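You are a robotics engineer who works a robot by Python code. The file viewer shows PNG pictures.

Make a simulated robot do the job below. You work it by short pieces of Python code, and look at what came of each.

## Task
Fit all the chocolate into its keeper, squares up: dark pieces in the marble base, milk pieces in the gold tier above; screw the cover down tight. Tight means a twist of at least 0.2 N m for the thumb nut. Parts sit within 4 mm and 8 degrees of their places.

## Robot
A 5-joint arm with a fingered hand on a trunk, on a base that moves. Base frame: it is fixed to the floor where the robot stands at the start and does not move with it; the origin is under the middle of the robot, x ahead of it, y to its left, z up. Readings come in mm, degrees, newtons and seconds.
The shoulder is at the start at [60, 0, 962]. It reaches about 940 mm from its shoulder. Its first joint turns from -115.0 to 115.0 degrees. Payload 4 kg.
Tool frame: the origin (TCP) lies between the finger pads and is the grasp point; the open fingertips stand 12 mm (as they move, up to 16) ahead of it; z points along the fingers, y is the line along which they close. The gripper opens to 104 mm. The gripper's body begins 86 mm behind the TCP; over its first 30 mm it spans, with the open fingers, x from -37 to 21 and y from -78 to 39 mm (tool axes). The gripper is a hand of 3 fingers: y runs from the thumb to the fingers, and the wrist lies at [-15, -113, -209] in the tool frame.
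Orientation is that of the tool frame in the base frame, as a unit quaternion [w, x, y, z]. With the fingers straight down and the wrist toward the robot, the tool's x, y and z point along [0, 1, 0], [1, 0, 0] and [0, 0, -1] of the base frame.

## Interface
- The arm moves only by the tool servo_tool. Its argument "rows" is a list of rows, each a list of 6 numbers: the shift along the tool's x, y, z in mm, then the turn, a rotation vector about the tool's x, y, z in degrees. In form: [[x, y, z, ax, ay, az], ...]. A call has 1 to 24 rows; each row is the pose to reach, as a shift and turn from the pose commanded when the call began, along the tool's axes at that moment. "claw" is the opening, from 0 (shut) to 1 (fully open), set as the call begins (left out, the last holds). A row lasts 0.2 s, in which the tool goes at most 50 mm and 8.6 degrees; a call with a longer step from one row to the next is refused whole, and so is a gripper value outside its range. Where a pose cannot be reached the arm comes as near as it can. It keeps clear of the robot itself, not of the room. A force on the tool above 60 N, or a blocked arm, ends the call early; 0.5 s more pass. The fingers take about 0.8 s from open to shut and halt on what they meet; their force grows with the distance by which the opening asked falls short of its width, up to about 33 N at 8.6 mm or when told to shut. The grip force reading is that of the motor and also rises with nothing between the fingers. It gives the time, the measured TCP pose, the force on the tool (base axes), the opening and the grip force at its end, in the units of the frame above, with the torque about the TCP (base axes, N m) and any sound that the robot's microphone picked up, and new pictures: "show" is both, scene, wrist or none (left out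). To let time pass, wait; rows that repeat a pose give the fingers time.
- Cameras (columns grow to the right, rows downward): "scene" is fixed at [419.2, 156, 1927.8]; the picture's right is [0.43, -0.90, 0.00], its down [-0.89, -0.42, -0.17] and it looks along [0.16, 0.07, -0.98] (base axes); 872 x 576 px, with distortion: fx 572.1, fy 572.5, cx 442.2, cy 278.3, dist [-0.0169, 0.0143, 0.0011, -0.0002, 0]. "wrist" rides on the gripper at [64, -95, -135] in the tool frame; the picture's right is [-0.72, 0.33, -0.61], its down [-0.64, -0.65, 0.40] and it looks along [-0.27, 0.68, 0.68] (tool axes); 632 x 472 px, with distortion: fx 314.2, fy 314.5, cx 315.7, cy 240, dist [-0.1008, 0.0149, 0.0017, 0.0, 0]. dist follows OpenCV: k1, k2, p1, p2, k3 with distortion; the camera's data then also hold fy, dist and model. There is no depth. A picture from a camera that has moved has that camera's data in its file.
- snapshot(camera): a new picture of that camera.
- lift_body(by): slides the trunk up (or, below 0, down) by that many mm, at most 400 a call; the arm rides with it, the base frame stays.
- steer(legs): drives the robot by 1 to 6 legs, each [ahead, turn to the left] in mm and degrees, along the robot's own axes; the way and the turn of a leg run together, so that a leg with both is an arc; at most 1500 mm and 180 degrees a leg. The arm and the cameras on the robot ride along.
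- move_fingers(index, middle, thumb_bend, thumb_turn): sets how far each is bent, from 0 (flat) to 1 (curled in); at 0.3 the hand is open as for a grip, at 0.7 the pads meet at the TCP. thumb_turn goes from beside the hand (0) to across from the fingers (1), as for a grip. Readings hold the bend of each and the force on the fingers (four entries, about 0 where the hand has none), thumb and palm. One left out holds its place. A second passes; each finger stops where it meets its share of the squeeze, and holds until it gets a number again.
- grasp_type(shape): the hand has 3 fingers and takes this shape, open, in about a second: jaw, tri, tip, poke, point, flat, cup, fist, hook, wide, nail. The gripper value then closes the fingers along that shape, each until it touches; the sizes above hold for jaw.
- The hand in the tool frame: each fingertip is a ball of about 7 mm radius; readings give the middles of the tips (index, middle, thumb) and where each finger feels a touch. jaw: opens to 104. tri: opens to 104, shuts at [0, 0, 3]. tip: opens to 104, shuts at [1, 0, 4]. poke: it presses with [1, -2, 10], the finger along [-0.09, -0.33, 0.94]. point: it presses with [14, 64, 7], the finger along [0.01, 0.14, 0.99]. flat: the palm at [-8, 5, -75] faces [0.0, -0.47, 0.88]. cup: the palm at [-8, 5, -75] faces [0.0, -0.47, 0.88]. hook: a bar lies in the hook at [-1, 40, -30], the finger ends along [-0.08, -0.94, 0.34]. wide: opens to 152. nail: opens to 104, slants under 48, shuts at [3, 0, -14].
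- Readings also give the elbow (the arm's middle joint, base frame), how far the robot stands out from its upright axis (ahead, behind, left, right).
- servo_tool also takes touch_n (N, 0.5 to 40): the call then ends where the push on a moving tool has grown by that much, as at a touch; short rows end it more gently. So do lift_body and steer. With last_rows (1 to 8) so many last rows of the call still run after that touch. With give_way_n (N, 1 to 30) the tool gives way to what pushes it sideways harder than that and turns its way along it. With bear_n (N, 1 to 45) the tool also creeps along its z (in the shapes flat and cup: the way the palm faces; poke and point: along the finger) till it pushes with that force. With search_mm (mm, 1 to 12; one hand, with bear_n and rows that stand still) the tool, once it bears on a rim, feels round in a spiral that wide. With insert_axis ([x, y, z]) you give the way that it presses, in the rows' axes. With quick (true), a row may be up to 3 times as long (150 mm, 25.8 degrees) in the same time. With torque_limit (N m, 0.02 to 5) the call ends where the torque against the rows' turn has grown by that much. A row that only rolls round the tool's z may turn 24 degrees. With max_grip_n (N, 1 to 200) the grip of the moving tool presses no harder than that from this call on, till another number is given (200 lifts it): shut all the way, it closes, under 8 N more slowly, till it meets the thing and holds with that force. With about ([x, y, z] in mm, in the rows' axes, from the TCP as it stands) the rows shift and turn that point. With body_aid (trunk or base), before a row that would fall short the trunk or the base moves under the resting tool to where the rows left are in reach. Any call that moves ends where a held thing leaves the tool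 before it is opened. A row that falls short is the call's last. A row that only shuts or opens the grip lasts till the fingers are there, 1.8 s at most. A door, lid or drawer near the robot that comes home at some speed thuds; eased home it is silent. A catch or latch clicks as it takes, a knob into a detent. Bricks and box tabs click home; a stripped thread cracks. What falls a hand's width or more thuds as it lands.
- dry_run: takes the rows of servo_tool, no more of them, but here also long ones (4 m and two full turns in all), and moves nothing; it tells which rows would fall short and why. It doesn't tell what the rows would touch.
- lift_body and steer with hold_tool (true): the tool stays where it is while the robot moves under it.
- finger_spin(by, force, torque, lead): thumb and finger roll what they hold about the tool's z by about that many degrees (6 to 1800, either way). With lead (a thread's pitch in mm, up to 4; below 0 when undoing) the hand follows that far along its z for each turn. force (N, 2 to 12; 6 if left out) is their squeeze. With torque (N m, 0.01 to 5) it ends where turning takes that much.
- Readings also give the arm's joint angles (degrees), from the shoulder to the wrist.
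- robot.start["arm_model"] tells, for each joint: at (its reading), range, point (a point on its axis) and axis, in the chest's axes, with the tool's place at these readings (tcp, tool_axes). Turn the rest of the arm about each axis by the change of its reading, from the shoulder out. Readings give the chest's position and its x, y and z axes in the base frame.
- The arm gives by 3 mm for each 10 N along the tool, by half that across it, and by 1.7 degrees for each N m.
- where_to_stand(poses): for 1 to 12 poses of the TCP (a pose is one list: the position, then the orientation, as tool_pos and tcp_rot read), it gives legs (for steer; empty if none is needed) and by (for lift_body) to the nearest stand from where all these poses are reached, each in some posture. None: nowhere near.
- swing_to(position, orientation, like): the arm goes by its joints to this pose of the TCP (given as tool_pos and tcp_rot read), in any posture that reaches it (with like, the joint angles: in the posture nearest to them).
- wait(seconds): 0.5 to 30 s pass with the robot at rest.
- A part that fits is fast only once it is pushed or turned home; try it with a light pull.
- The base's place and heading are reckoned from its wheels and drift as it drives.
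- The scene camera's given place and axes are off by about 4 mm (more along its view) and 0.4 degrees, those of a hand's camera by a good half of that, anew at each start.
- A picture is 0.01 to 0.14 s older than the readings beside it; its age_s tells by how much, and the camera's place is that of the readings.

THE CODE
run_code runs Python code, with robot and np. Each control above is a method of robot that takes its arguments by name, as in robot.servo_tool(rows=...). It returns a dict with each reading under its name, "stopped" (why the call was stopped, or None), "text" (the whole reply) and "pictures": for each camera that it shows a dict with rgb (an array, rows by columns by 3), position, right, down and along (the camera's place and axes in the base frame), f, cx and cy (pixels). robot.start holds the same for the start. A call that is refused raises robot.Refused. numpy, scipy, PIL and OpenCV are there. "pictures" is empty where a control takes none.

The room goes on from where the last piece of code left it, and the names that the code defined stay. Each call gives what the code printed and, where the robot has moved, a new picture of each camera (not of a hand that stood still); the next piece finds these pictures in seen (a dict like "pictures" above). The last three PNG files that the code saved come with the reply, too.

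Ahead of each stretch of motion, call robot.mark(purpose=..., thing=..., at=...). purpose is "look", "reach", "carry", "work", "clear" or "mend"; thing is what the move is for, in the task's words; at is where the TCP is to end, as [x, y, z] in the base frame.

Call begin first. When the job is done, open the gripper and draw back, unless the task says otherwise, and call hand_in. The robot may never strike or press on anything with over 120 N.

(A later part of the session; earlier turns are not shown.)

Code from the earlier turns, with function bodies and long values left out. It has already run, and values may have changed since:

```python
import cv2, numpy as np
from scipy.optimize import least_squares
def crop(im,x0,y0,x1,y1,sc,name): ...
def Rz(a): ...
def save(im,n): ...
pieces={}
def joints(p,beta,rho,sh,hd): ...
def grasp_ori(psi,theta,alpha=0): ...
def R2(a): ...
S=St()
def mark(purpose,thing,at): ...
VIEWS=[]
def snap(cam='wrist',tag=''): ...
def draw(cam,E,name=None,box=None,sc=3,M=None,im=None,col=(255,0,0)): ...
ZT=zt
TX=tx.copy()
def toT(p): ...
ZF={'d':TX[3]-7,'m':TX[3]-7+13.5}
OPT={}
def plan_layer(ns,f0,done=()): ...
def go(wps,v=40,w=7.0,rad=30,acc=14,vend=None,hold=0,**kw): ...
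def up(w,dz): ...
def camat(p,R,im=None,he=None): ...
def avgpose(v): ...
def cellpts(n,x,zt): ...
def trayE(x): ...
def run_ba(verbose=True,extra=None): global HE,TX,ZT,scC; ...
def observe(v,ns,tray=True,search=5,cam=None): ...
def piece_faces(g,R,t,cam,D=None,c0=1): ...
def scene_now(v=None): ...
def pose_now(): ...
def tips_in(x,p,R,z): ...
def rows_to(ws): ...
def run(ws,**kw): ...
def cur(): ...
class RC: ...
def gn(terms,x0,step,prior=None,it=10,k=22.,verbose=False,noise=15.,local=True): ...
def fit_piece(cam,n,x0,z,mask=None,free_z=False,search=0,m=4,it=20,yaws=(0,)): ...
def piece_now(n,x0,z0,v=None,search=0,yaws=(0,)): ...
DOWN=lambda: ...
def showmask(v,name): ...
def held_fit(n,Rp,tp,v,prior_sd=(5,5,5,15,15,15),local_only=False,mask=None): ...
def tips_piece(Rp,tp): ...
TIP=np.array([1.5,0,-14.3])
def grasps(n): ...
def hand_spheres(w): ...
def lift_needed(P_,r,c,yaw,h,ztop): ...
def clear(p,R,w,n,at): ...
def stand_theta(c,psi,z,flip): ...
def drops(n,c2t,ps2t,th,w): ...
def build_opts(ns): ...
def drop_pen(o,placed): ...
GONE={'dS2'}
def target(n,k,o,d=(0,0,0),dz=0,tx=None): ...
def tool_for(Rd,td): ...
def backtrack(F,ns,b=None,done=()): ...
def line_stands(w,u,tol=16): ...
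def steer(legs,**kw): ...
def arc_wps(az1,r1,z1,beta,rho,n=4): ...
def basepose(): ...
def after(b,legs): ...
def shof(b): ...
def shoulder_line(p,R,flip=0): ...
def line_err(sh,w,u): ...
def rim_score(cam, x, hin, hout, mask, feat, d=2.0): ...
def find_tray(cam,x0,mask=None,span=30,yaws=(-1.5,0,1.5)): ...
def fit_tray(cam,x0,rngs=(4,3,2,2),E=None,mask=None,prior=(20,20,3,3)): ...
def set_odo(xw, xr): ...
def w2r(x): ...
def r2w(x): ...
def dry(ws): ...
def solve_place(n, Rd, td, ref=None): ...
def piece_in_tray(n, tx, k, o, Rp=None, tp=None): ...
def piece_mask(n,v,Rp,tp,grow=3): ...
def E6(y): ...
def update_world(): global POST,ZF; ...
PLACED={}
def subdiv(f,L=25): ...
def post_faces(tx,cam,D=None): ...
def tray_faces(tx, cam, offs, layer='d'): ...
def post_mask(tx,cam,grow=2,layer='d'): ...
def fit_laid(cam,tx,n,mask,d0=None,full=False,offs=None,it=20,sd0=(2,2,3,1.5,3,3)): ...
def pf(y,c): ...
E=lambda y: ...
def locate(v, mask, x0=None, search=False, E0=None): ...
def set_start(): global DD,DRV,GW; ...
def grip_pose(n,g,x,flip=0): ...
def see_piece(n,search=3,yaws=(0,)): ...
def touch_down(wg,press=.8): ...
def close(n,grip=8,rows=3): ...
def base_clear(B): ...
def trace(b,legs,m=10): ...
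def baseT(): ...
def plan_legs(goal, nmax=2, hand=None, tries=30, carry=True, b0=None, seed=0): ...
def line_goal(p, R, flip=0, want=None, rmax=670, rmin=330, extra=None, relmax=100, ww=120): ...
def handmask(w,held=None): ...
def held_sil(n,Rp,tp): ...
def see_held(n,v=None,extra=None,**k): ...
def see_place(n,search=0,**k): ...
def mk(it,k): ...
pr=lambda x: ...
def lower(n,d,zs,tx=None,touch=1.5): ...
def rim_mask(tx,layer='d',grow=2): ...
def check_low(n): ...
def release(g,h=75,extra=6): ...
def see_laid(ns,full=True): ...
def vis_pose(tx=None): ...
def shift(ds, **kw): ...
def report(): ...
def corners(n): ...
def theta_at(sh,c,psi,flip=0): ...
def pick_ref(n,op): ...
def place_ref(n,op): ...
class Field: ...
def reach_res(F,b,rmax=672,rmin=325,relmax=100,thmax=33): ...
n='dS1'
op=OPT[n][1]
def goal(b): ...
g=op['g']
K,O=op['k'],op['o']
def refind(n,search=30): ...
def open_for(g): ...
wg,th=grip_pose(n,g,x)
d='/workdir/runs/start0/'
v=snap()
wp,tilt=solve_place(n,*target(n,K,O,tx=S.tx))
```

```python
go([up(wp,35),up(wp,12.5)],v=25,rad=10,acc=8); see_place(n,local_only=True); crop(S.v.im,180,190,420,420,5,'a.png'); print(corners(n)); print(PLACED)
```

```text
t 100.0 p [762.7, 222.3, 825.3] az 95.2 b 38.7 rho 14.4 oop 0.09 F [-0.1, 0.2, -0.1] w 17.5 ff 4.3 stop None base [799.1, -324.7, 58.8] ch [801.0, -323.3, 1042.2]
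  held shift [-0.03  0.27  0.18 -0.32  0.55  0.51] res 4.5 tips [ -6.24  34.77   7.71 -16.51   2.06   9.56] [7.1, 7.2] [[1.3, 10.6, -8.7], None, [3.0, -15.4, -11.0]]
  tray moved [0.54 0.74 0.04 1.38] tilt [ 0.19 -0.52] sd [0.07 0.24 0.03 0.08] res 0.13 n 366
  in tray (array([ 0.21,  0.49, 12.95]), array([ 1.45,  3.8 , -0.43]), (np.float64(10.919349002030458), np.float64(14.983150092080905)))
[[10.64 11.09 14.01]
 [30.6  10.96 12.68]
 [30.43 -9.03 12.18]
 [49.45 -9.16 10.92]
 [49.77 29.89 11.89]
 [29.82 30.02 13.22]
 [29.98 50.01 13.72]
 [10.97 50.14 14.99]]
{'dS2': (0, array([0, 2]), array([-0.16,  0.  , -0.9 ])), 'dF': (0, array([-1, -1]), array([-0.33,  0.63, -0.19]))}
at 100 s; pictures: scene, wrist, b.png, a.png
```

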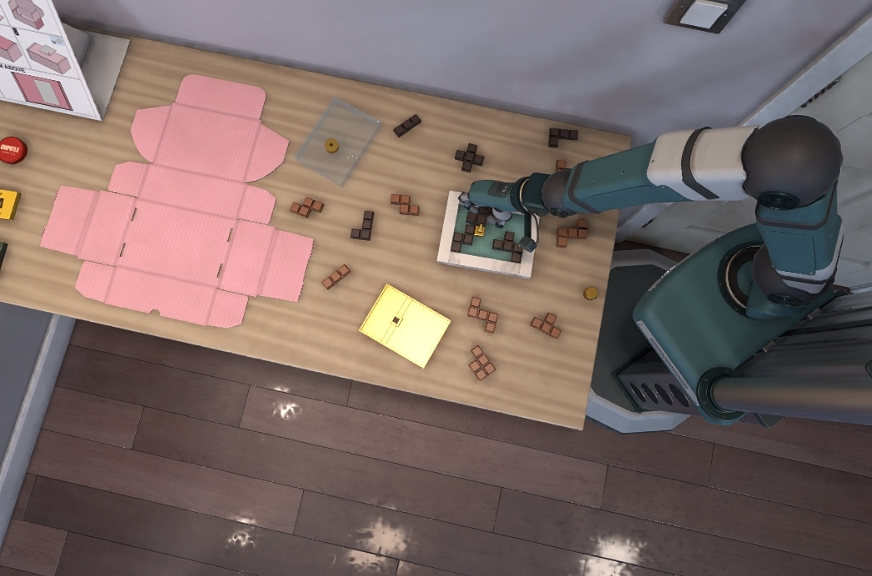

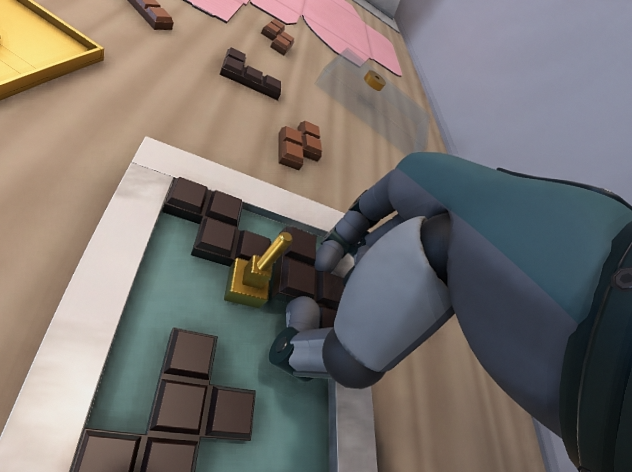

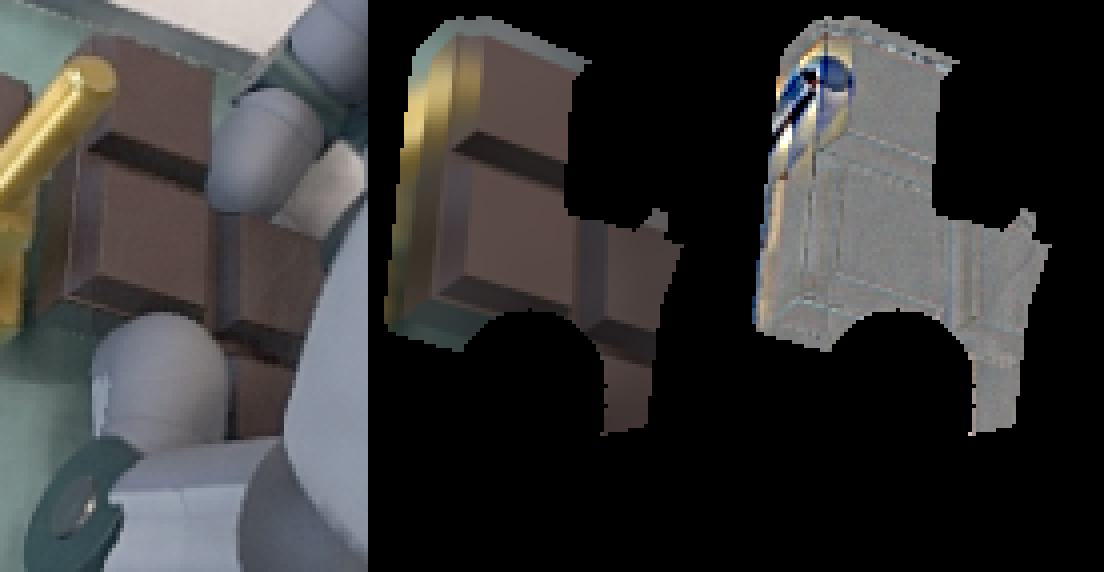

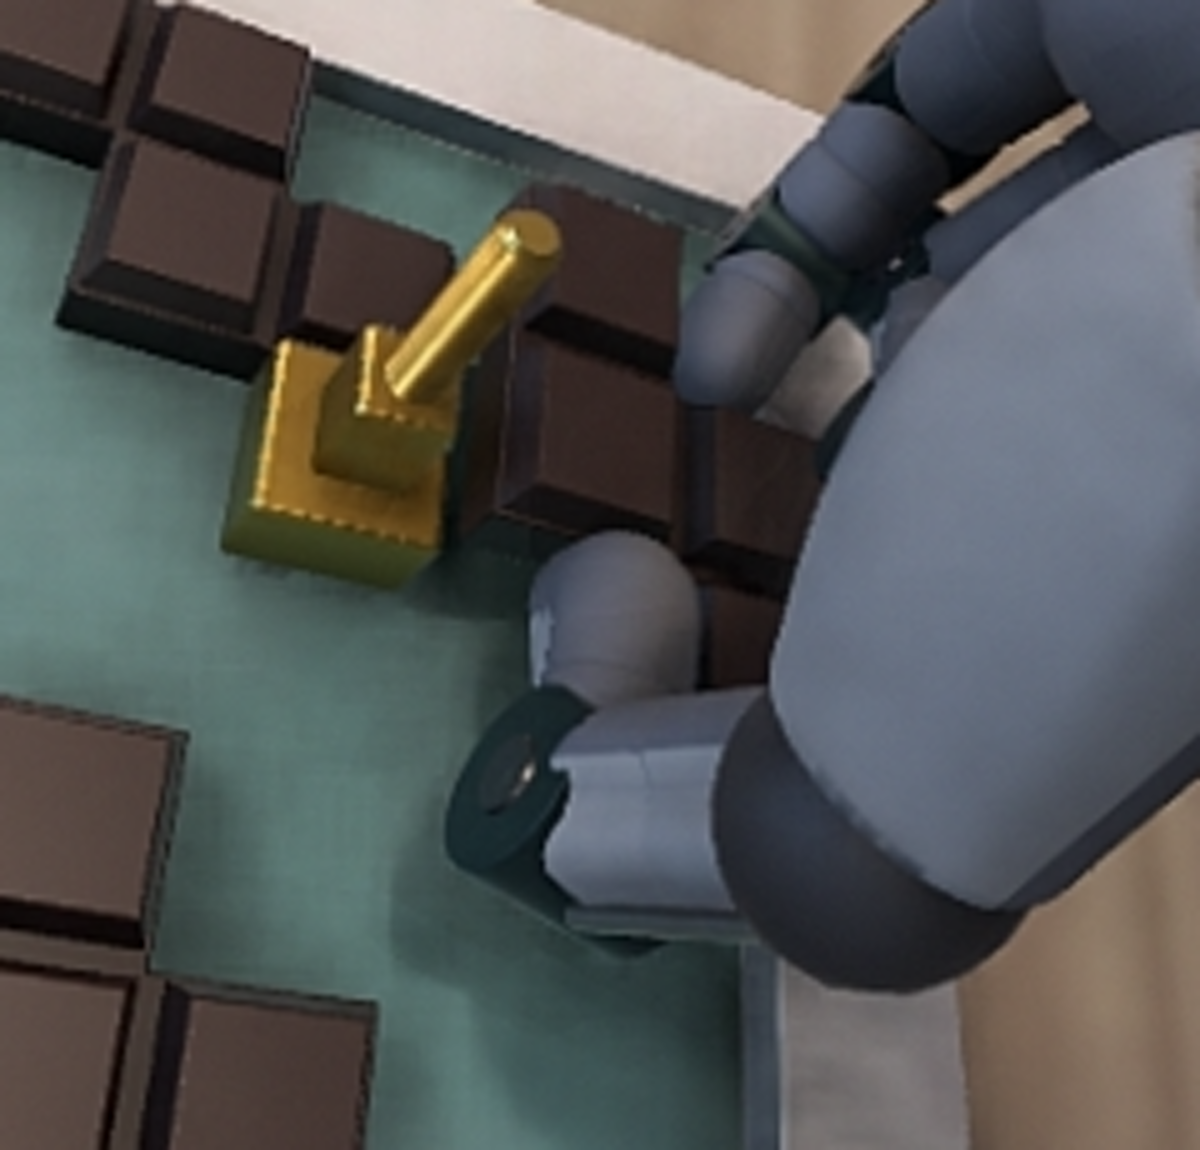

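```python
shift([(-.25,-.4,-1.5),(-.25,-.4,-4),(-.25,-.4,-6.5),(-.25,-.4,-8.5),(-.25,-.4,-10),(-.25,-.4,-11),(-.25,-.4,-12),(-.25,-.4,-13)],touch_n=1.5); check_low(n); report(); print(corners(n),S.r['touch'])
```

```text
shifted [-0.6, 0.0, 0.6] [9.8, 9.7] stopped in row 8: the force on t 102.4
  tray moved [-1.29  0.03 -0.07  0.21] tilt [ 0.27 -0.51] sd [0.07 0.22 0.03 0.07] res 0.12 n 370
  as held (array([-0.4 ,  0.35,  0.94]), array([ 1.45,  3.8 , -0.36]), (np.float64(-1.0882634948513896), np.float64(2.9755375951990573)))
  cmd [ -0.25  -0.4  -13.  ] got [ -0.61  -0.14 -12.01] err radial/left/up [0.19 0.4  0.99] dj [ 0.   1.9  0.  -1.9  0. ]
[[10.05 10.92  2.  ]
 [30.   10.82  0.67]
 [29.86 -9.18  0.17]
 [48.88 -9.28 -1.09]
 [49.16 29.77 -0.11]
 [29.2  29.87  1.21]
 [29.34 49.87  1.71]
 [10.32 49.97  2.98]] [[1.4, 10.1, -8.4], None, [3.5, -14.9, -10.6]]
at 102 s; pictures: scene, wrist, a.png
```

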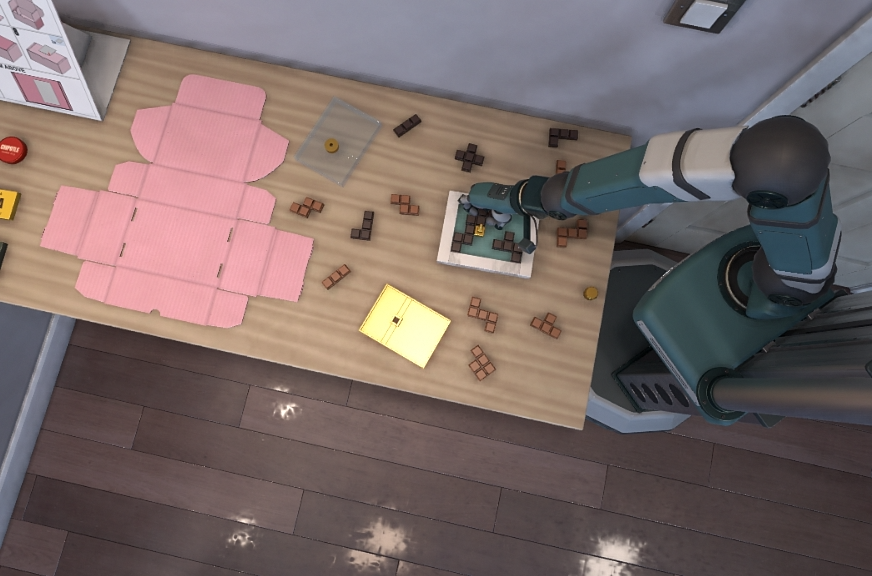

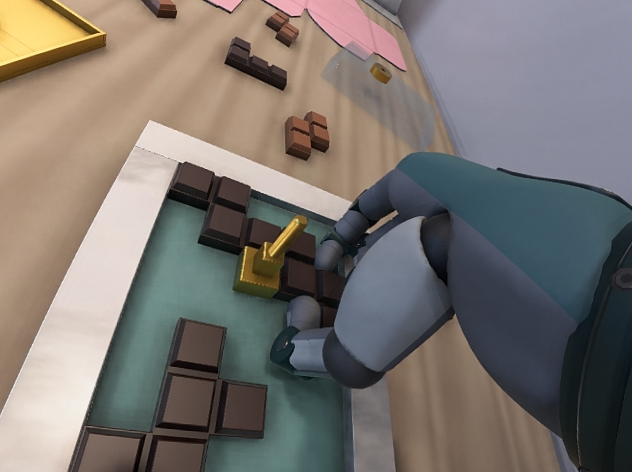

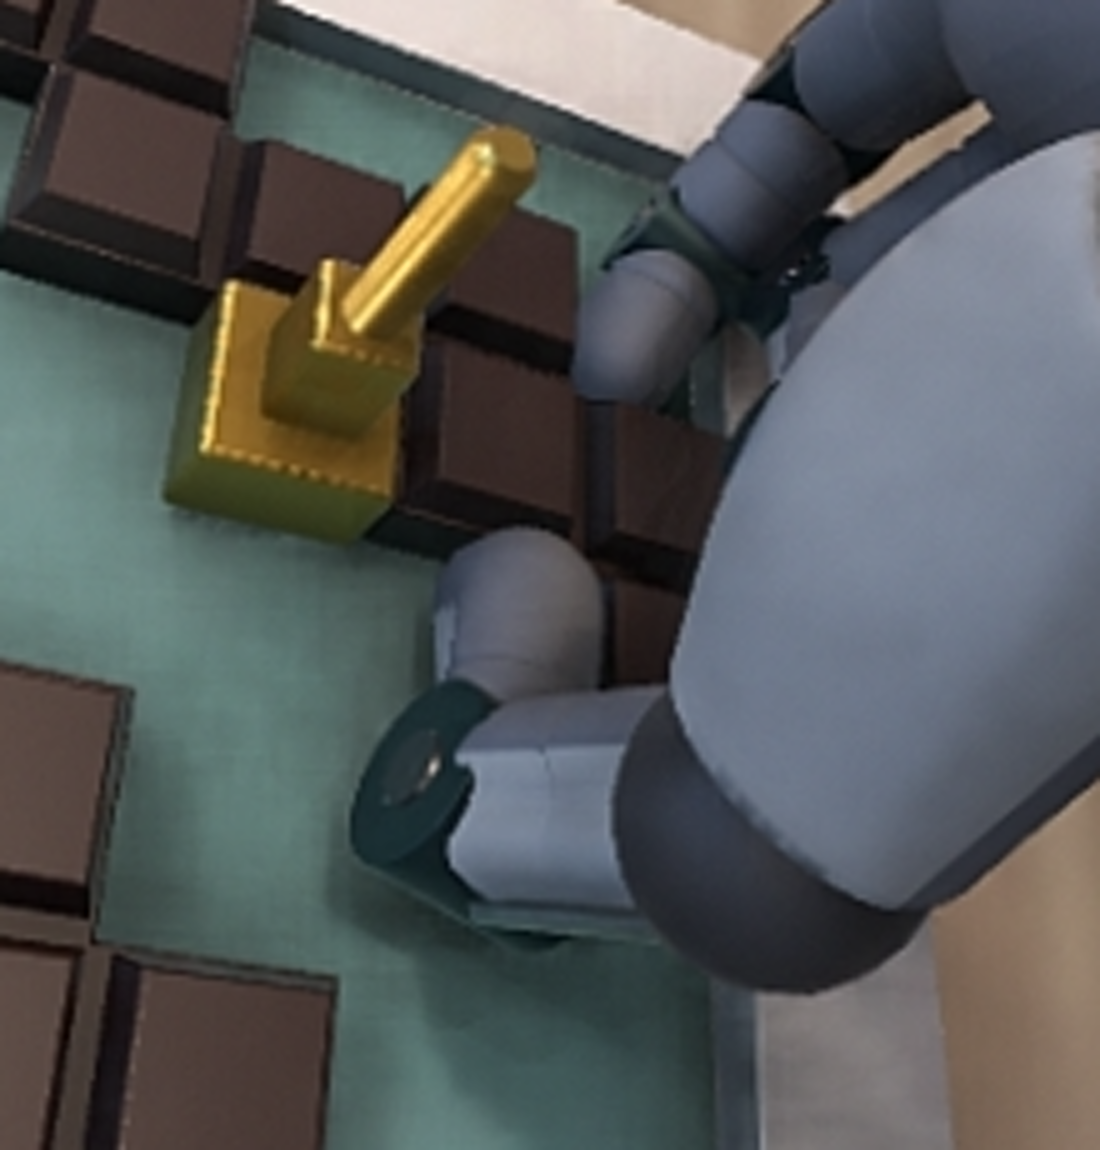

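```python
mark('clear','dark chocolate piece (S)',up(cur(),75)); release(g,extra=4); PLACED[n]=(K,O,np.zeros(3)); GONE.add(n); see_laid(['dS2','dF','dS1'],full=False); print(baseT())
```

```text
t 104.8 p [763.6, 223.2, 889.1] az 95.1 b 38.8 rho 14.3 oop 0.15 F [0.1, 0.4, 0.3] w 25.5 ff 0.0 stop None base [799.1, -324.7, 58.8] ch [801.1, -323.5, 1042.2]
  tray moved [ 1.9   0.8   0.12 -0.22] tilt [ 0.03 -0.15] sd [0.05 0.1  0.03 0.09] res 0.15 n 350
  dS2 flat [-0.16 -0.08 -0.89] 4.55 free [-0.16 -0.08 -0.89  0.    0.    0.  ] 4.55 sd [0.01 0.01 0.02]
  dF flat [-0.35  0.33 -0.28] 4.90 free [-0.35  0.33 -0.28  0.    0.    0.  ] 4.90 sd [0.   0.   0.01]
  dS1 flat [ 0.96  1.24 -0.09] 4.01 free [ 0.96  1.24 -0.09  0.    0.    0.  ] 4.01 sd [0.01 0.01 0.03]
[ 687.01 -494.43   45.73]
at 105 s; pictures: scene, wrist, b.png, a.png
```

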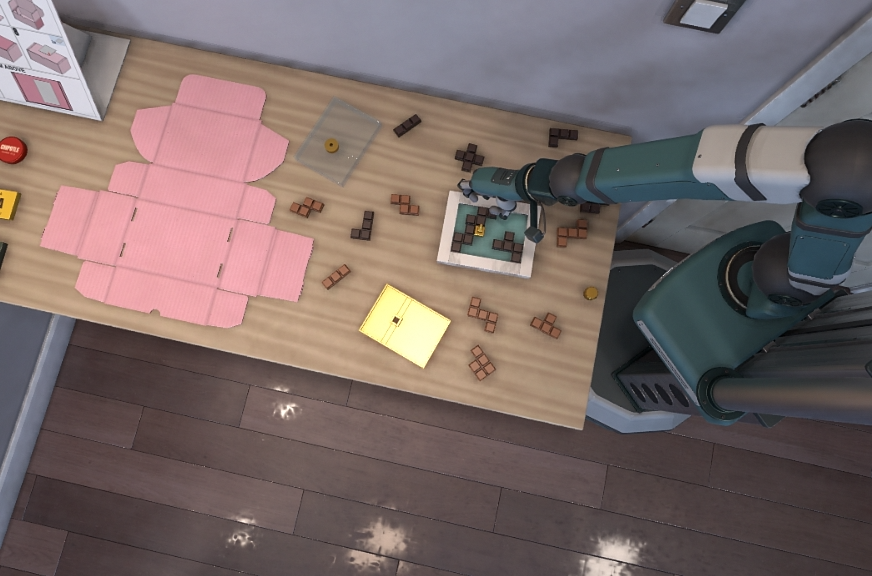

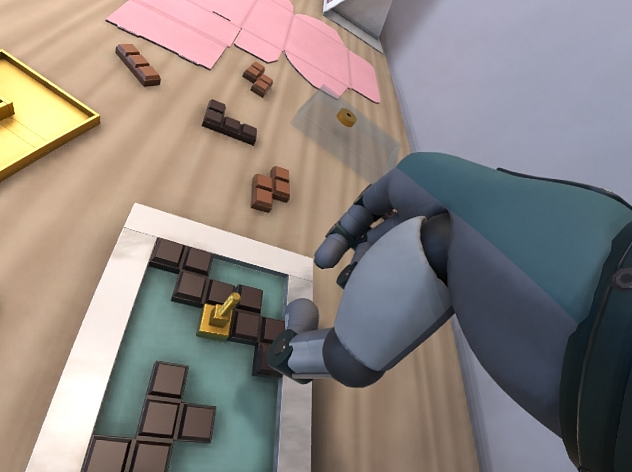

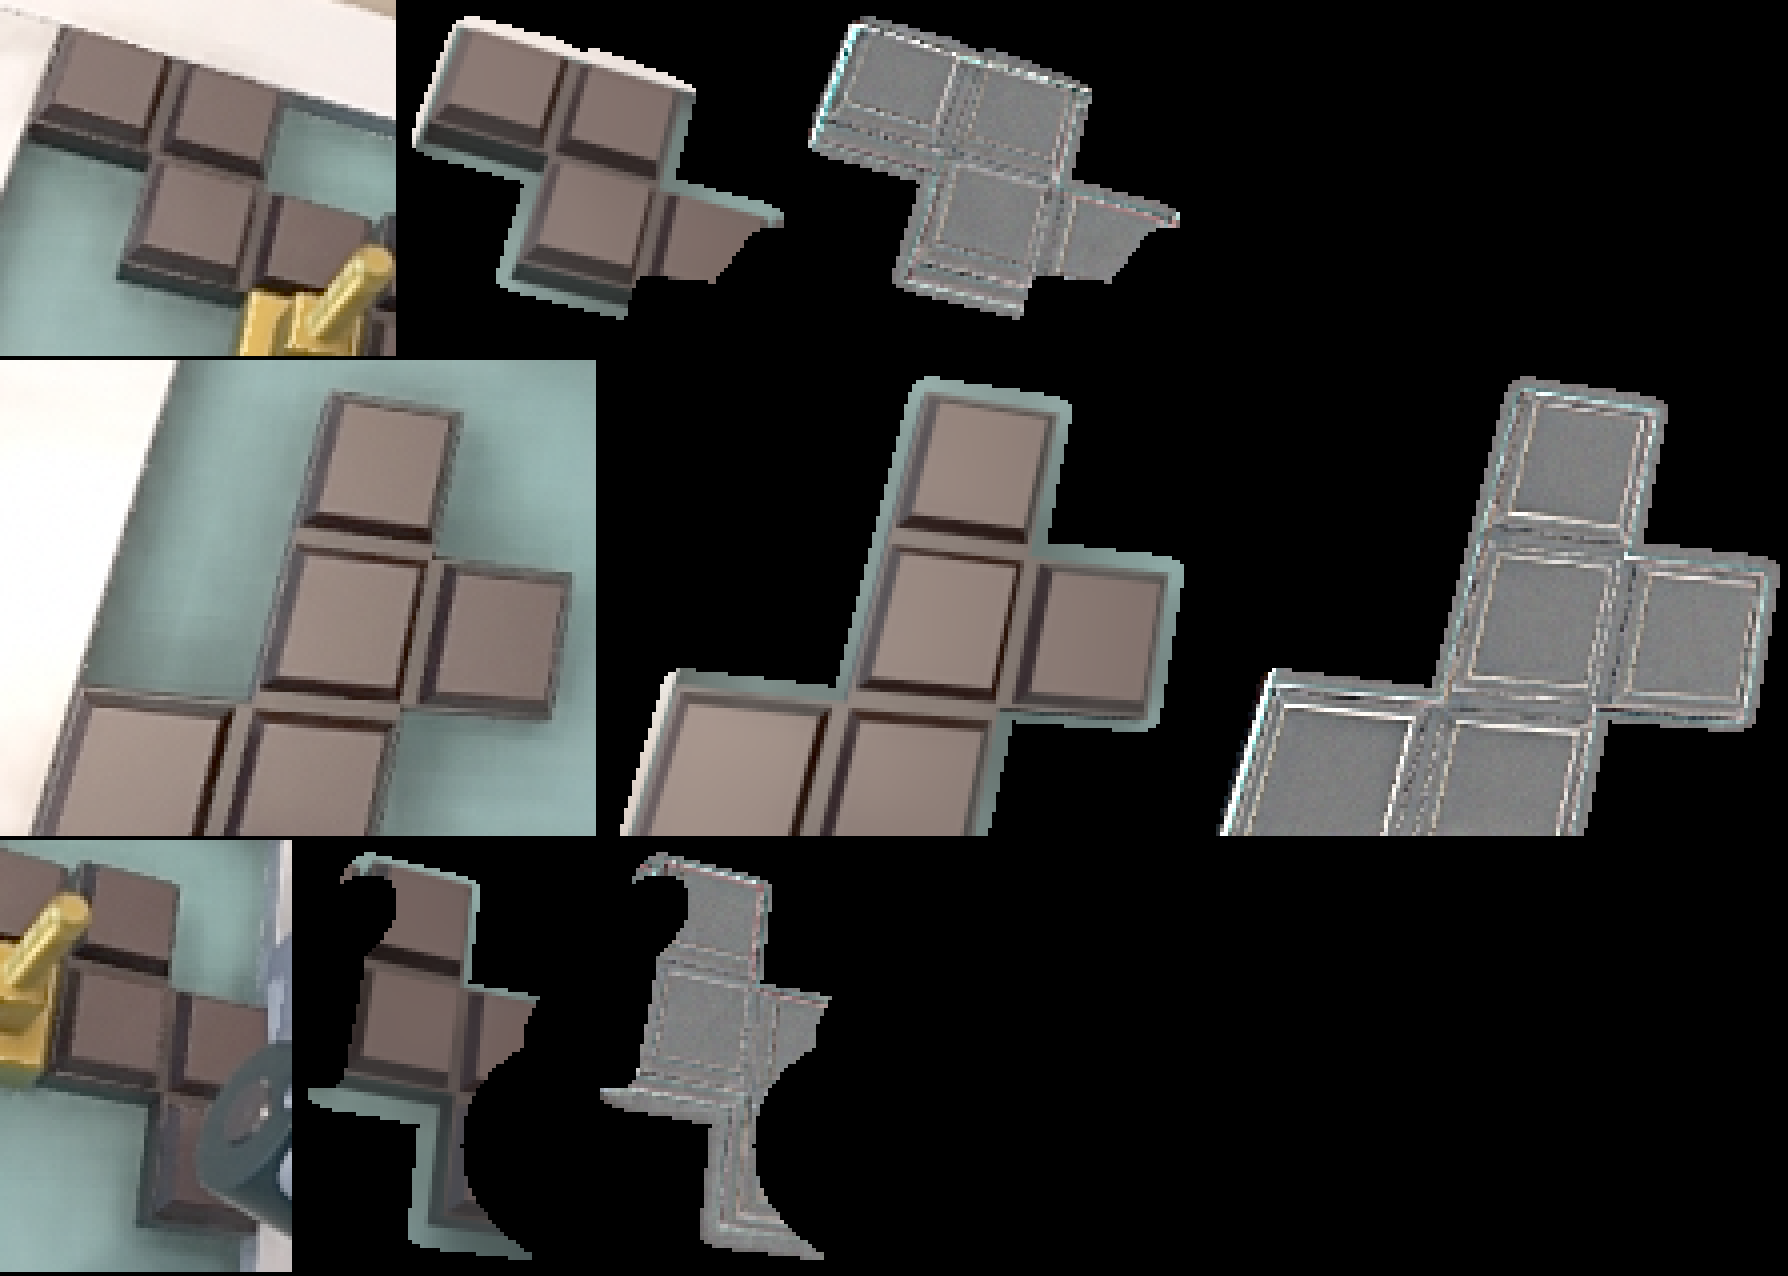

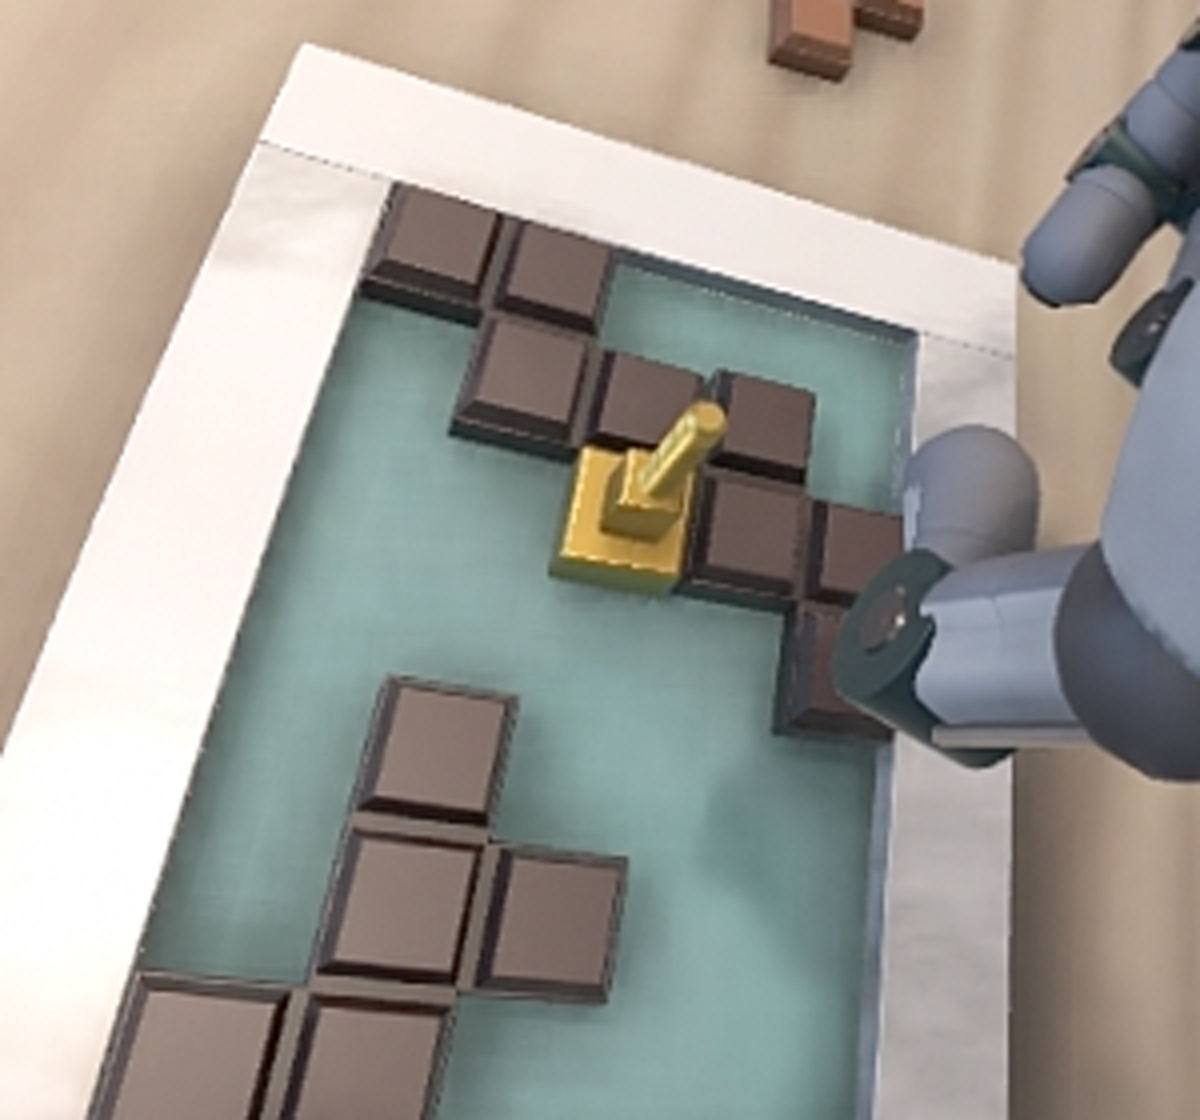

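```python
for m_ in ['dS2','dS1']:
    b=fit_laid(S.c2,S.tx,m_,S.m,d0=PLACED[m_][2],full=True); print(m_,b)
rest=['dI','dW','dX','dL1','dL2']; done=['dS2','dF','dS1']
f0=set_start(); build_opts(rest); F=plan_layer(rest,f0,done); pl=backtrack(F,rest,None,done)
```

```text
dS2 (array([-0.28, -0.55, -0.6 ,  1.07,  0.33,  0.37]), array([0.01, 0.02, 0.03, 0.03, 0.04, 0.06]), np.float64(4.3682786773950175))
dS1 (array([ 0.23,  0.23, -0.29,  2.21, -0.88, -0.05]), array([0.02, 0.02, 0.04, 0.04, 0.06, 0.08]), np.float64(3.8185490867590133))
dI 3 [(2.8, 0, 19, 0, 0, 0), (3.5, 0, 19, 10, 0, 0), (3.6, 0, 19, 10, 0, 0)]
dW 2 [(1.9, 69, 21, 7, 0, 0), (2.0, 90, 39, 3, 0, 0)]
dX 4 [(0.1, 45, 32, 0, 0, 0), (4.2, -135, 32, 0, 0, 1), (4.3, 45, 32, 0, 0, 0), (6.8, -135, 32, 0, 0, 1)]
dL1 1 [(6.1, 0, 19, 14, 0, 0)]
dL2 1 [(5.2, 0, 19, 14, 1, 0)]
cost 28.483936
from [ 728.9  -451.47]
dI opt 1 face ps2 0 c2 [-40. -20.] w 19 off 0 flip 0 0 th 16 pick [ 690. -490.] r 638 place [  60. -310.] r 585 clear 15.7 drop 11.6
dW opt 1 corner ps2 69 c2 [-30.  20.] w 22 off 7 flip 0 0 th -4 pick [ 690. -670.] r 407 place [ 480. -520.] r 495 clear 5.2 drop 11.6
dX opt 0 corner ps2 45 c2 [ 20. -20.] w 33 off 0 flip 0 0 th 9 pick [ 480. -520.] r 624 place [ 480. -520.] r 476 clear 16.3 drop 11.6
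dL1 opt 0 face ps2 0 c2 [ 40. -41.] w 19 off 14 flip 0 0 th -29 pick [ 690. -640.] r 496 place [150. 380.] r 610 clear 14.8 drop 11.6
dL2 opt 0 face ps2 0 c2 [40. 41.] w 19 off 14 flip 1 0 th -11 pick [150. 380.] r 667 place [ 60. 230.] r 625 clear 2.2 drop 11.6
at 105 s; pictures: none, as the robot has not moved
```

```python
def scene_check(ns):
    c=scene_now()
    for m_ in ns:
        x,sd,cc,T=fit_piece(c,m_,pieces[m_]['x'],ZT,None,False); print('  ',m_,(x[:3]-pieces[m_]['x']).round(1),'%.1f'%cc,end=';')
    print()
scene_check(['dI','dX','dL1','dL2','mS1','mS2','mI','mZ1','mZ2','mT','mP'])
def start(nn,oi):
    global n,op,g,K,O
    n=nn; op=OPT[n][oi]; g=op['g']; K,O=op['k'],op['o']; print(n,g,K,O)
NAME=lambda n:('dark' if n[0]=='d' else 'milk')+' chocolate piece ('+n[1]+')'
start('dI',1); x=w2r(np.r_[pieces[n]['x'],ZT]); wg,th=grip_pose(n,g,x,op['f1']); print(wg,th,cur(),joints(wg[:3],wg[3],wg[4],S.sh,S.hd))
print([(t,clear(np.r_[pick_ref(n,op)[0]]-grasp_ori(pick_ref(n,op)[1],t)@TIP,grasp_ori(pick_ref(n,op)[1],t),28,n,'pick')) for t in (th,)])
```

```text
dI [-0.1  0.1  0.1] 3.8;   dX [-0.2  0.3  0.1] 4.9;   dL1 [-0.1  0.1 -0. ] 3.5;   dL2 [-0.2  0.3  0.2] 4.3;   mS1 [ 0.2  0.2 -0.3] 4.6;   mS2 [ 0.1  0.2 -0.3] 4.1;   mI [-0.   0.1  0.1] 4.2;   mZ1 [0.1 0.2 0.1] 4.7;   mZ2 [ 0.2  0.1 -0.1] 4.8;   mT [ 0.  -0.1  0. ] 4.1;   mP [0.1 0.  0.1] 4.4;
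dI {'c': array([20.,  0.]), 'dir': 90, 'w': 19.0, 'off': np.float64(0.0), 'kind': 'face'} 3 [-2  0]
[880.04 447.87 792.73  40.96  27.76] 17.77844696574185 [763.6  223.2  889.1   38.81  14.3 ] [-24.87  55.71  77.63   5.7   27.76]
[(17.77844696574185, np.float64(15.525563465676061))]
at 105 s; pictures: none, as the robot has not moved
```

```python
mark('reach',NAME(n),wg)
go([up(wg,92),up(wg,15)],v=45,rad=60,acc=12,claw=open_for(g)); x=see_piece(n,5); wg,th=grip_pose(n,g,x,op['f1']); print(wg-cur(),th)
```

```text
t 107.5 p [878.5, 446.4, 804.5] az 83.9 b 40.6 rho 27.8 oop 0.09 F [0.5, 0.7, -0.3] w 31.7 ff 0.1 stop None base [799.1, -324.7, 58.8] ch [801.0, -323.2, 1042.2]
  seen dI [-1.41 -2.45 -0.02  1.05] res 3.4 tips [ 18.4   24.41  17.82  19.08 -22.99  18.81]
[  0.11  -0.98 -10.71   0.43   0.14] 17.869830399073898
at 107 s; pictures: scene, wrist, b.png
```

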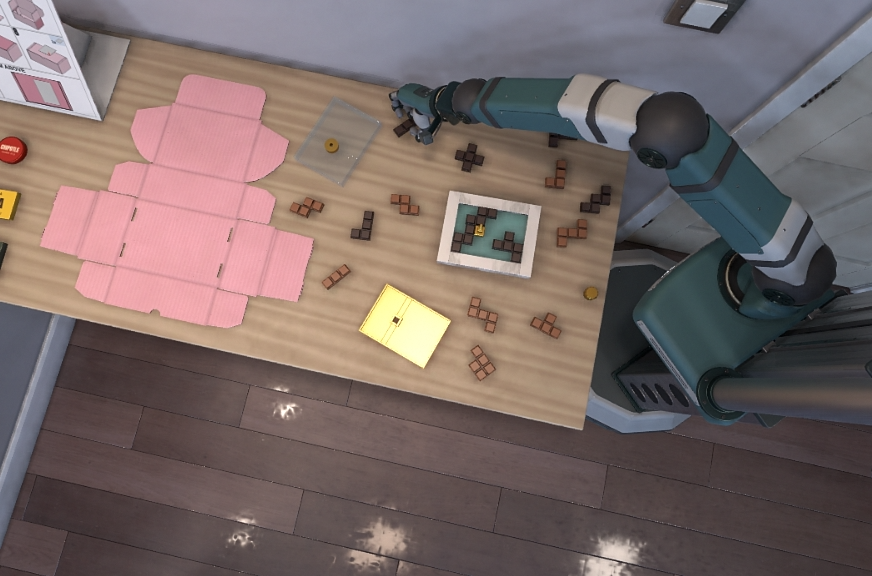

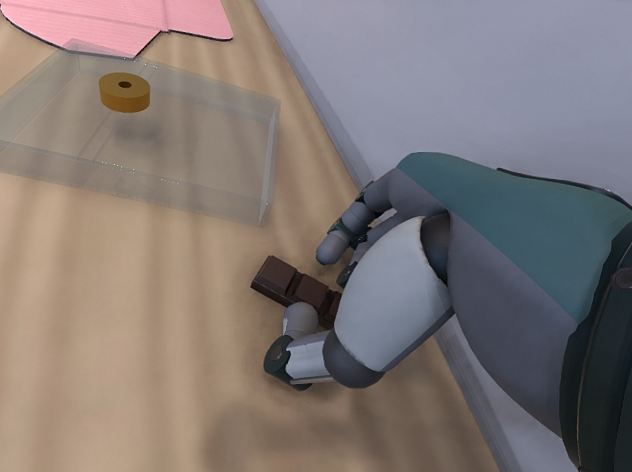

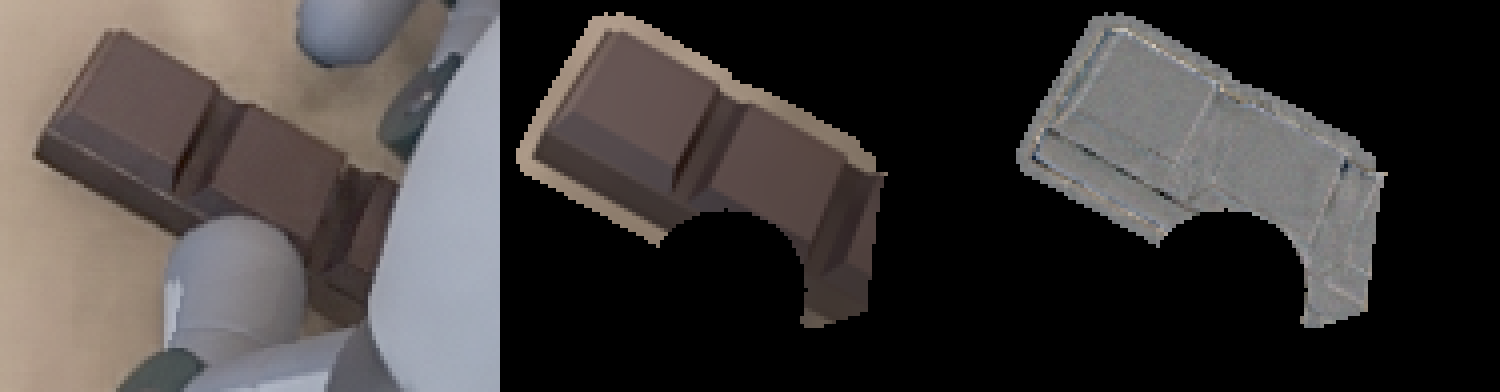

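```python
def keep(tag):
    v=[v for v in VIEWS if v.kind=='wrist'][-1]; c=camat(v.p,v.Rt,v.im); Q=Rz(-S.Ra); c.R=Q@c.R; c.t=Q@(c.t-np.r_[S.ta,S.za]); KEPT.append((tag,c,v.rd))
KEPT=[]; set_odo(np.r_[pieces[n]['x'],ZT],x); keep('cover')
touch_down(wg); close(n,8)
mark('carry',NAME(n),w2r(np.r_[place_ref(n,op)[0][:2],0])[:2].tolist()+[ZF['d']+5])
go([up(cur(),105)],v=30,acc=7); see_held(n); keep('cover')
```

```text
touch at 0.6 [-0.1, -0.4, 2.1] [0.0, 0.1, 0.1, 0.1, 2.0, 0.0] [None, None, [-2.0, -25.9, -7.2]] 
  closed 112.5 14.9 8.0 [7.7, 0.0, 0.0, 0.0, 10.8, 0.0] [[0.2, 9.0, -11.7], None, [1.0, -13.3, -10.5]] [0.23, -1.03, 3.09] None
  moved [-0.66 -1.55 -0.54  0.3 ] tips [ 18.63  15.09   7.65  19.6  -14.91   7.89]
t 114.5 p [881.6, 444.4, 897.6] az 83.6 b 41.0 rho 28.1 oop 0.17 F [0.3, -0.6, -0.5] w 15.5 ff 3.3 stop None base [799.1, -324.7, 58.8] ch [801.1, -323.3, 1042.2]
  held shift [-0.31 -0.63  0.53 -1.41 -1.31 -2.09] res 3.3 tips [ 19.39  15.27   6.79  19.9  -15.     9.01] [3.0, 3.0] [[1.7, 8.0, -12.4], None, [1.8, -10.2, -14.8]]
at 115 s; pictures: scene, wrist, b.png
```

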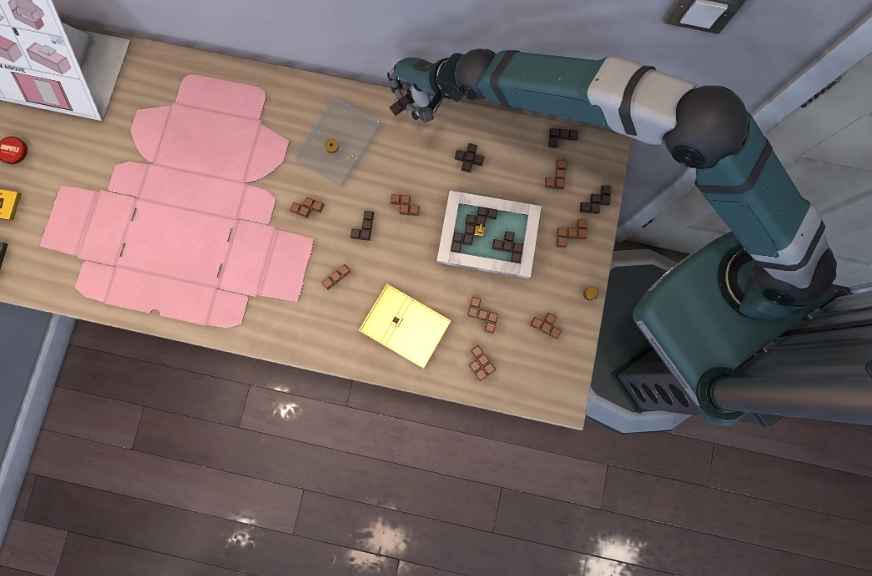

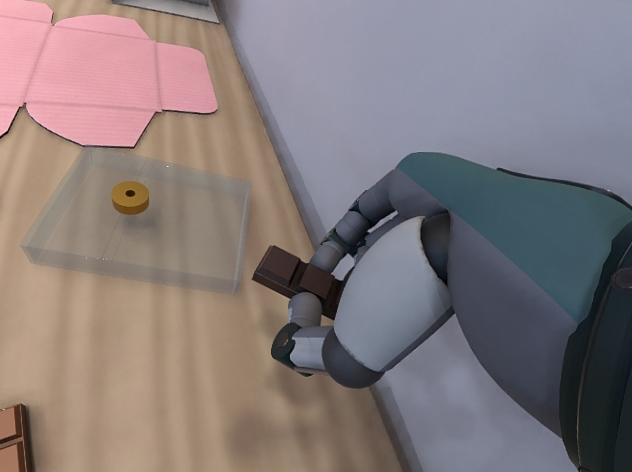

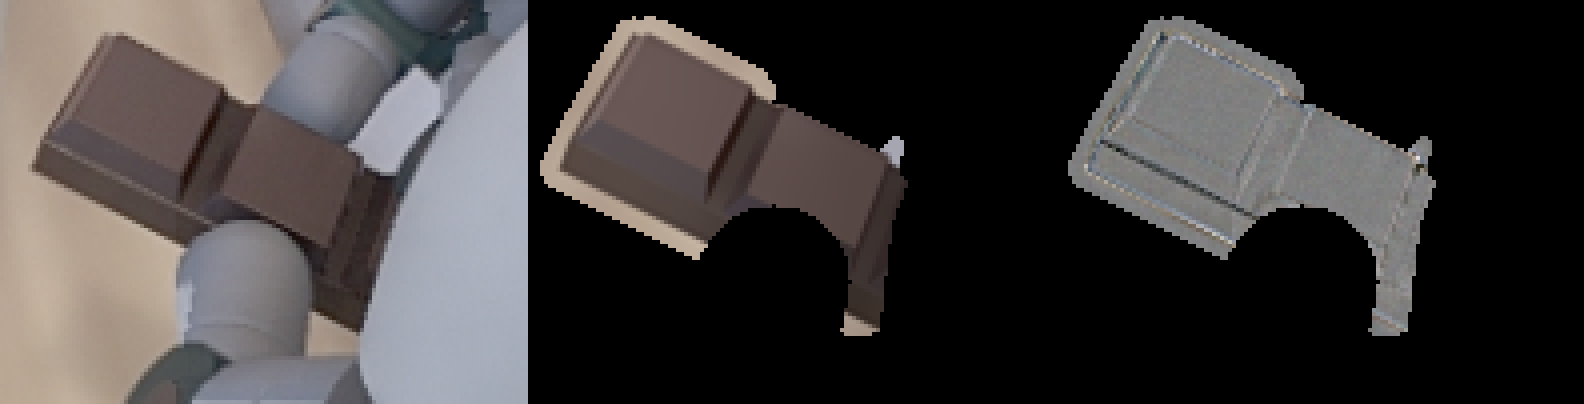

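```python
p,R=tool_for(*target(n,K,O)); print(baseT(),R2(-S.hd)@(S.p[:2]-basepose()[:2]))
w,u=shoulder_line(p,R); print(toT(w[:2]),toT(u))
for want in ([60,-310],[150,-280]):
    L=plan_legs(line_goal(p,R,0,want=want),2,tries=16)
```

```text
[ 689.26 -492.26   45.75] [699.22 327.02]
[600.38 -81.07] [0.9  0.43]
  cost 3329.8 [[-999.0, -106.0]] end [-167.41 -385.36  -59.97] sh [-137.39 -437.31] goal [ 2.13 37.32  0.    0.    0.   -1.64 -1.06] clear 38
  cost 14.8 [[-1155.0, -70.0], [740.0, 114.0]] end [ 145.13 -356.96   90.33] sh [ 144.78 -296.96] goal [0.03 0.   0.   0.   0.   0.71 0.11] clear -0
  cost 3333.5 [[-999.0, -106.0]] end [-167.36 -385.34  -59.98] sh [-137.34 -437.29] goal [ 2.13 37.3   0.    0.    0.   -2.39 -1.31] clear 38
  cost 14.4 [[-1167.0, -70.0], [747.0, 114.0]] end [ 144.92 -356.51   89.24] sh [ 145.72 -296.52] goal [ 0.03  0.    0.    0.    0.   -0.04 -0.14] clear -0
at 115 s; pictures: none, as the robot has not moved
```

```python
code='''
def hand_now(): return R2(-S.hd)@(S.p[:2]-basepose()[:2])
def plan_move(goal,tgt,nmax=2,tries=10,carry=True,b0=None,seed=0,h0=None):
    # legs, and where the hand rides meanwhile (base's own axes); tgt: where the TCP is wanted in the end (table's frame)
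    b0=baseT() if b0 is None else b0; h0=hand_now() if h0 is None else h0; rs=np.random.RandomState(seed); best=[]
    def parts(x):
        L=x[2:].reshape(-1,2)*[100,20]; rel,r=x[0]*20,x[1]*100; hand=np.array([60,0])+R2(rel)@[r,0]; B=trace(b0,L); B1=np.vstack([b0,B]); a=np.radians(B1[:,2])
        H=B1[:,:2]+np.c_[hand[0]*np.cos(a)-hand[1]*np.sin(a),hand[0]*np.sin(a)+hand[1]*np.cos(a)]; return L,rel,r,hand,B,H
    def res(x):
        L,rel,r,hand,B,H=parts(x); off=np.hypot(np.maximum(440-H[:,0],0),np.maximum(-200-H[:,1],0))
        return np.r_[goal(B[-1]),np.minimum(base_clear(B),0)/2,np.maximum(H[:,0]-935,0)/4,off/(350 if carry else 3000),np.sqrt(np.hypot(L[:,0],20)/600),np.sqrt(np.hypot(L[:,1],5)/120),
            np.sqrt(np.hypot(np.linalg.norm(hand-h0),20)/600),np.sqrt(np.hypot(np.linalg.norm(H[-1]-tgt),20)/600),max(abs(rel)-104,0),max(r-810,0)/5,max(470-r,0)/5]
    d=h0-[60,0]
    for k in range(1,nmax+1):
        c=[least_squares(res,np.r_[(np.degrees(np.arctan2(d[1],d[0]))+rs.randn()*30)/20,6,rs.randn(2*k)*np.tile([4,2.5],k)],max_nfev=80) for i in range(tries)]; o=min(c,key=lambda o:o.cost)
        L,rel,r,hand,B,H=parts(o.x); best.append((2*o.cost+.5*k,L,rel,r))
        print('  cost %.1f'%best[-1][0],L.round(0).tolist(),'hand rel %.0f r %.0f'%(rel,r),'end',B[-1].round(),'sh',shof(B[-1]).round(),'goal',goal(B[-1]).round(1),'clear %.0f'%base_clear(B).min(),'hand way',H[::len(H)//4].round().tolist())
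    return min(best,key=lambda x:x[0])[1:]
def swing_wps(rel,r,z,beta=None,rho=None,n=4): return arc_wps(S.hd+rel,r,z,S.beta if beta is None else beta,S.rho if rho is None else rho,n)
'''
open(d+'lib20.py','w').write(code); exec(code)
L,rel,r_=plan_move(line_goal(p,R,0,want=[130,-300],ww=200),toT(p[:2]))
```

```text
cost 5.2 [[-886.0, -120.0]] hand rel 85 r 553 end [ -19. -309.  -75.] sh [  -3. -367.] goal [ 0.   0.   0.   0.   0.  -0.7 -0.3] clear 32 hand way [[371.0, -30.0], [446.0, -39.0], [509.0, -80.0], [548.0, -145.0], [555.0, -220.0]]
  cost 4.0 [[-428.0, -84.0], [-352.0, -3.0]] hand rel 68 r 676 end [  31. -290.  -41.] sh [  75. -330.] goal [ 0.   0.   0.   0.   0.  -0.3 -0.1] clear -0 hand way [[458.0, 169.0], [772.0, 66.0], [935.0, -222.0], [806.0, -126.0], [679.0, -27.0]]
at 115 s; pictures: none, as the robot has not moved
```

```python
go(swing_wps(rel,r_,902),v=45,acc=10); steer(L); see_place(n,search=30); draw(S.cam0,S.E,'a.png',(0,0,632,472),2,S.M); print(baseT())
wp,tilt=solve_place(n,*target(n,K,O,tx=S.tx)); print(wp,tilt,joints(wp[:3],wp[3],wp[4],S.sh,S.hd))
```

```text
t 118.1 p [422.3, 267.3, 899.8] az 124.7 b 41.0 rho 27.9 oop -0.02 F [0.7, 0.3, -0.6] w 15.5 ff 4.0 stop None base [799.1, -324.7, 58.8] ch [800.9, -323.2, 1042.2]
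t 124.1 p [687.4, 133.0, 898.9] az 36.9 b 40.9 rho 28.3 oop 0.03 F [0.0, 0.2, -0.2] w 13.7 ff 3.9 stop None base [112.0, -263.7, -29.0] ch [113.1, -267.7, 1042.4]
  held shift [ 0.55  0.48 -0.07  0.51  0.29 -0.46] res 3.6 tips [ 19.77  13.98   6.29  20.3  -14.6    8.84] [4.4, 4.3] [[2.3, 9.5, -10.4], None, [2.8, -10.2, -14.8]]
  tray moved [-7.72  3.09 -0.01 -1.91] tilt [ 0.   -0.24] sd [0.09 0.2  0.05 0.25] res 0.05 n 295
  in tray (array([-18.54, -29.71,  88.25]), array([-1.06, -1.54,  1.35]), (np.float64(87.44384865084317), np.float64(89.05953666708683)))
[  39.01 -285.94  -42.07]
[697.23 166.69 810.68  39.83  32.13] 0.8915471956759727 [-67.39  51.54  82.32   6.3   32.13]
at 124 s; pictures: scene, wrist, b.png, a.png
```

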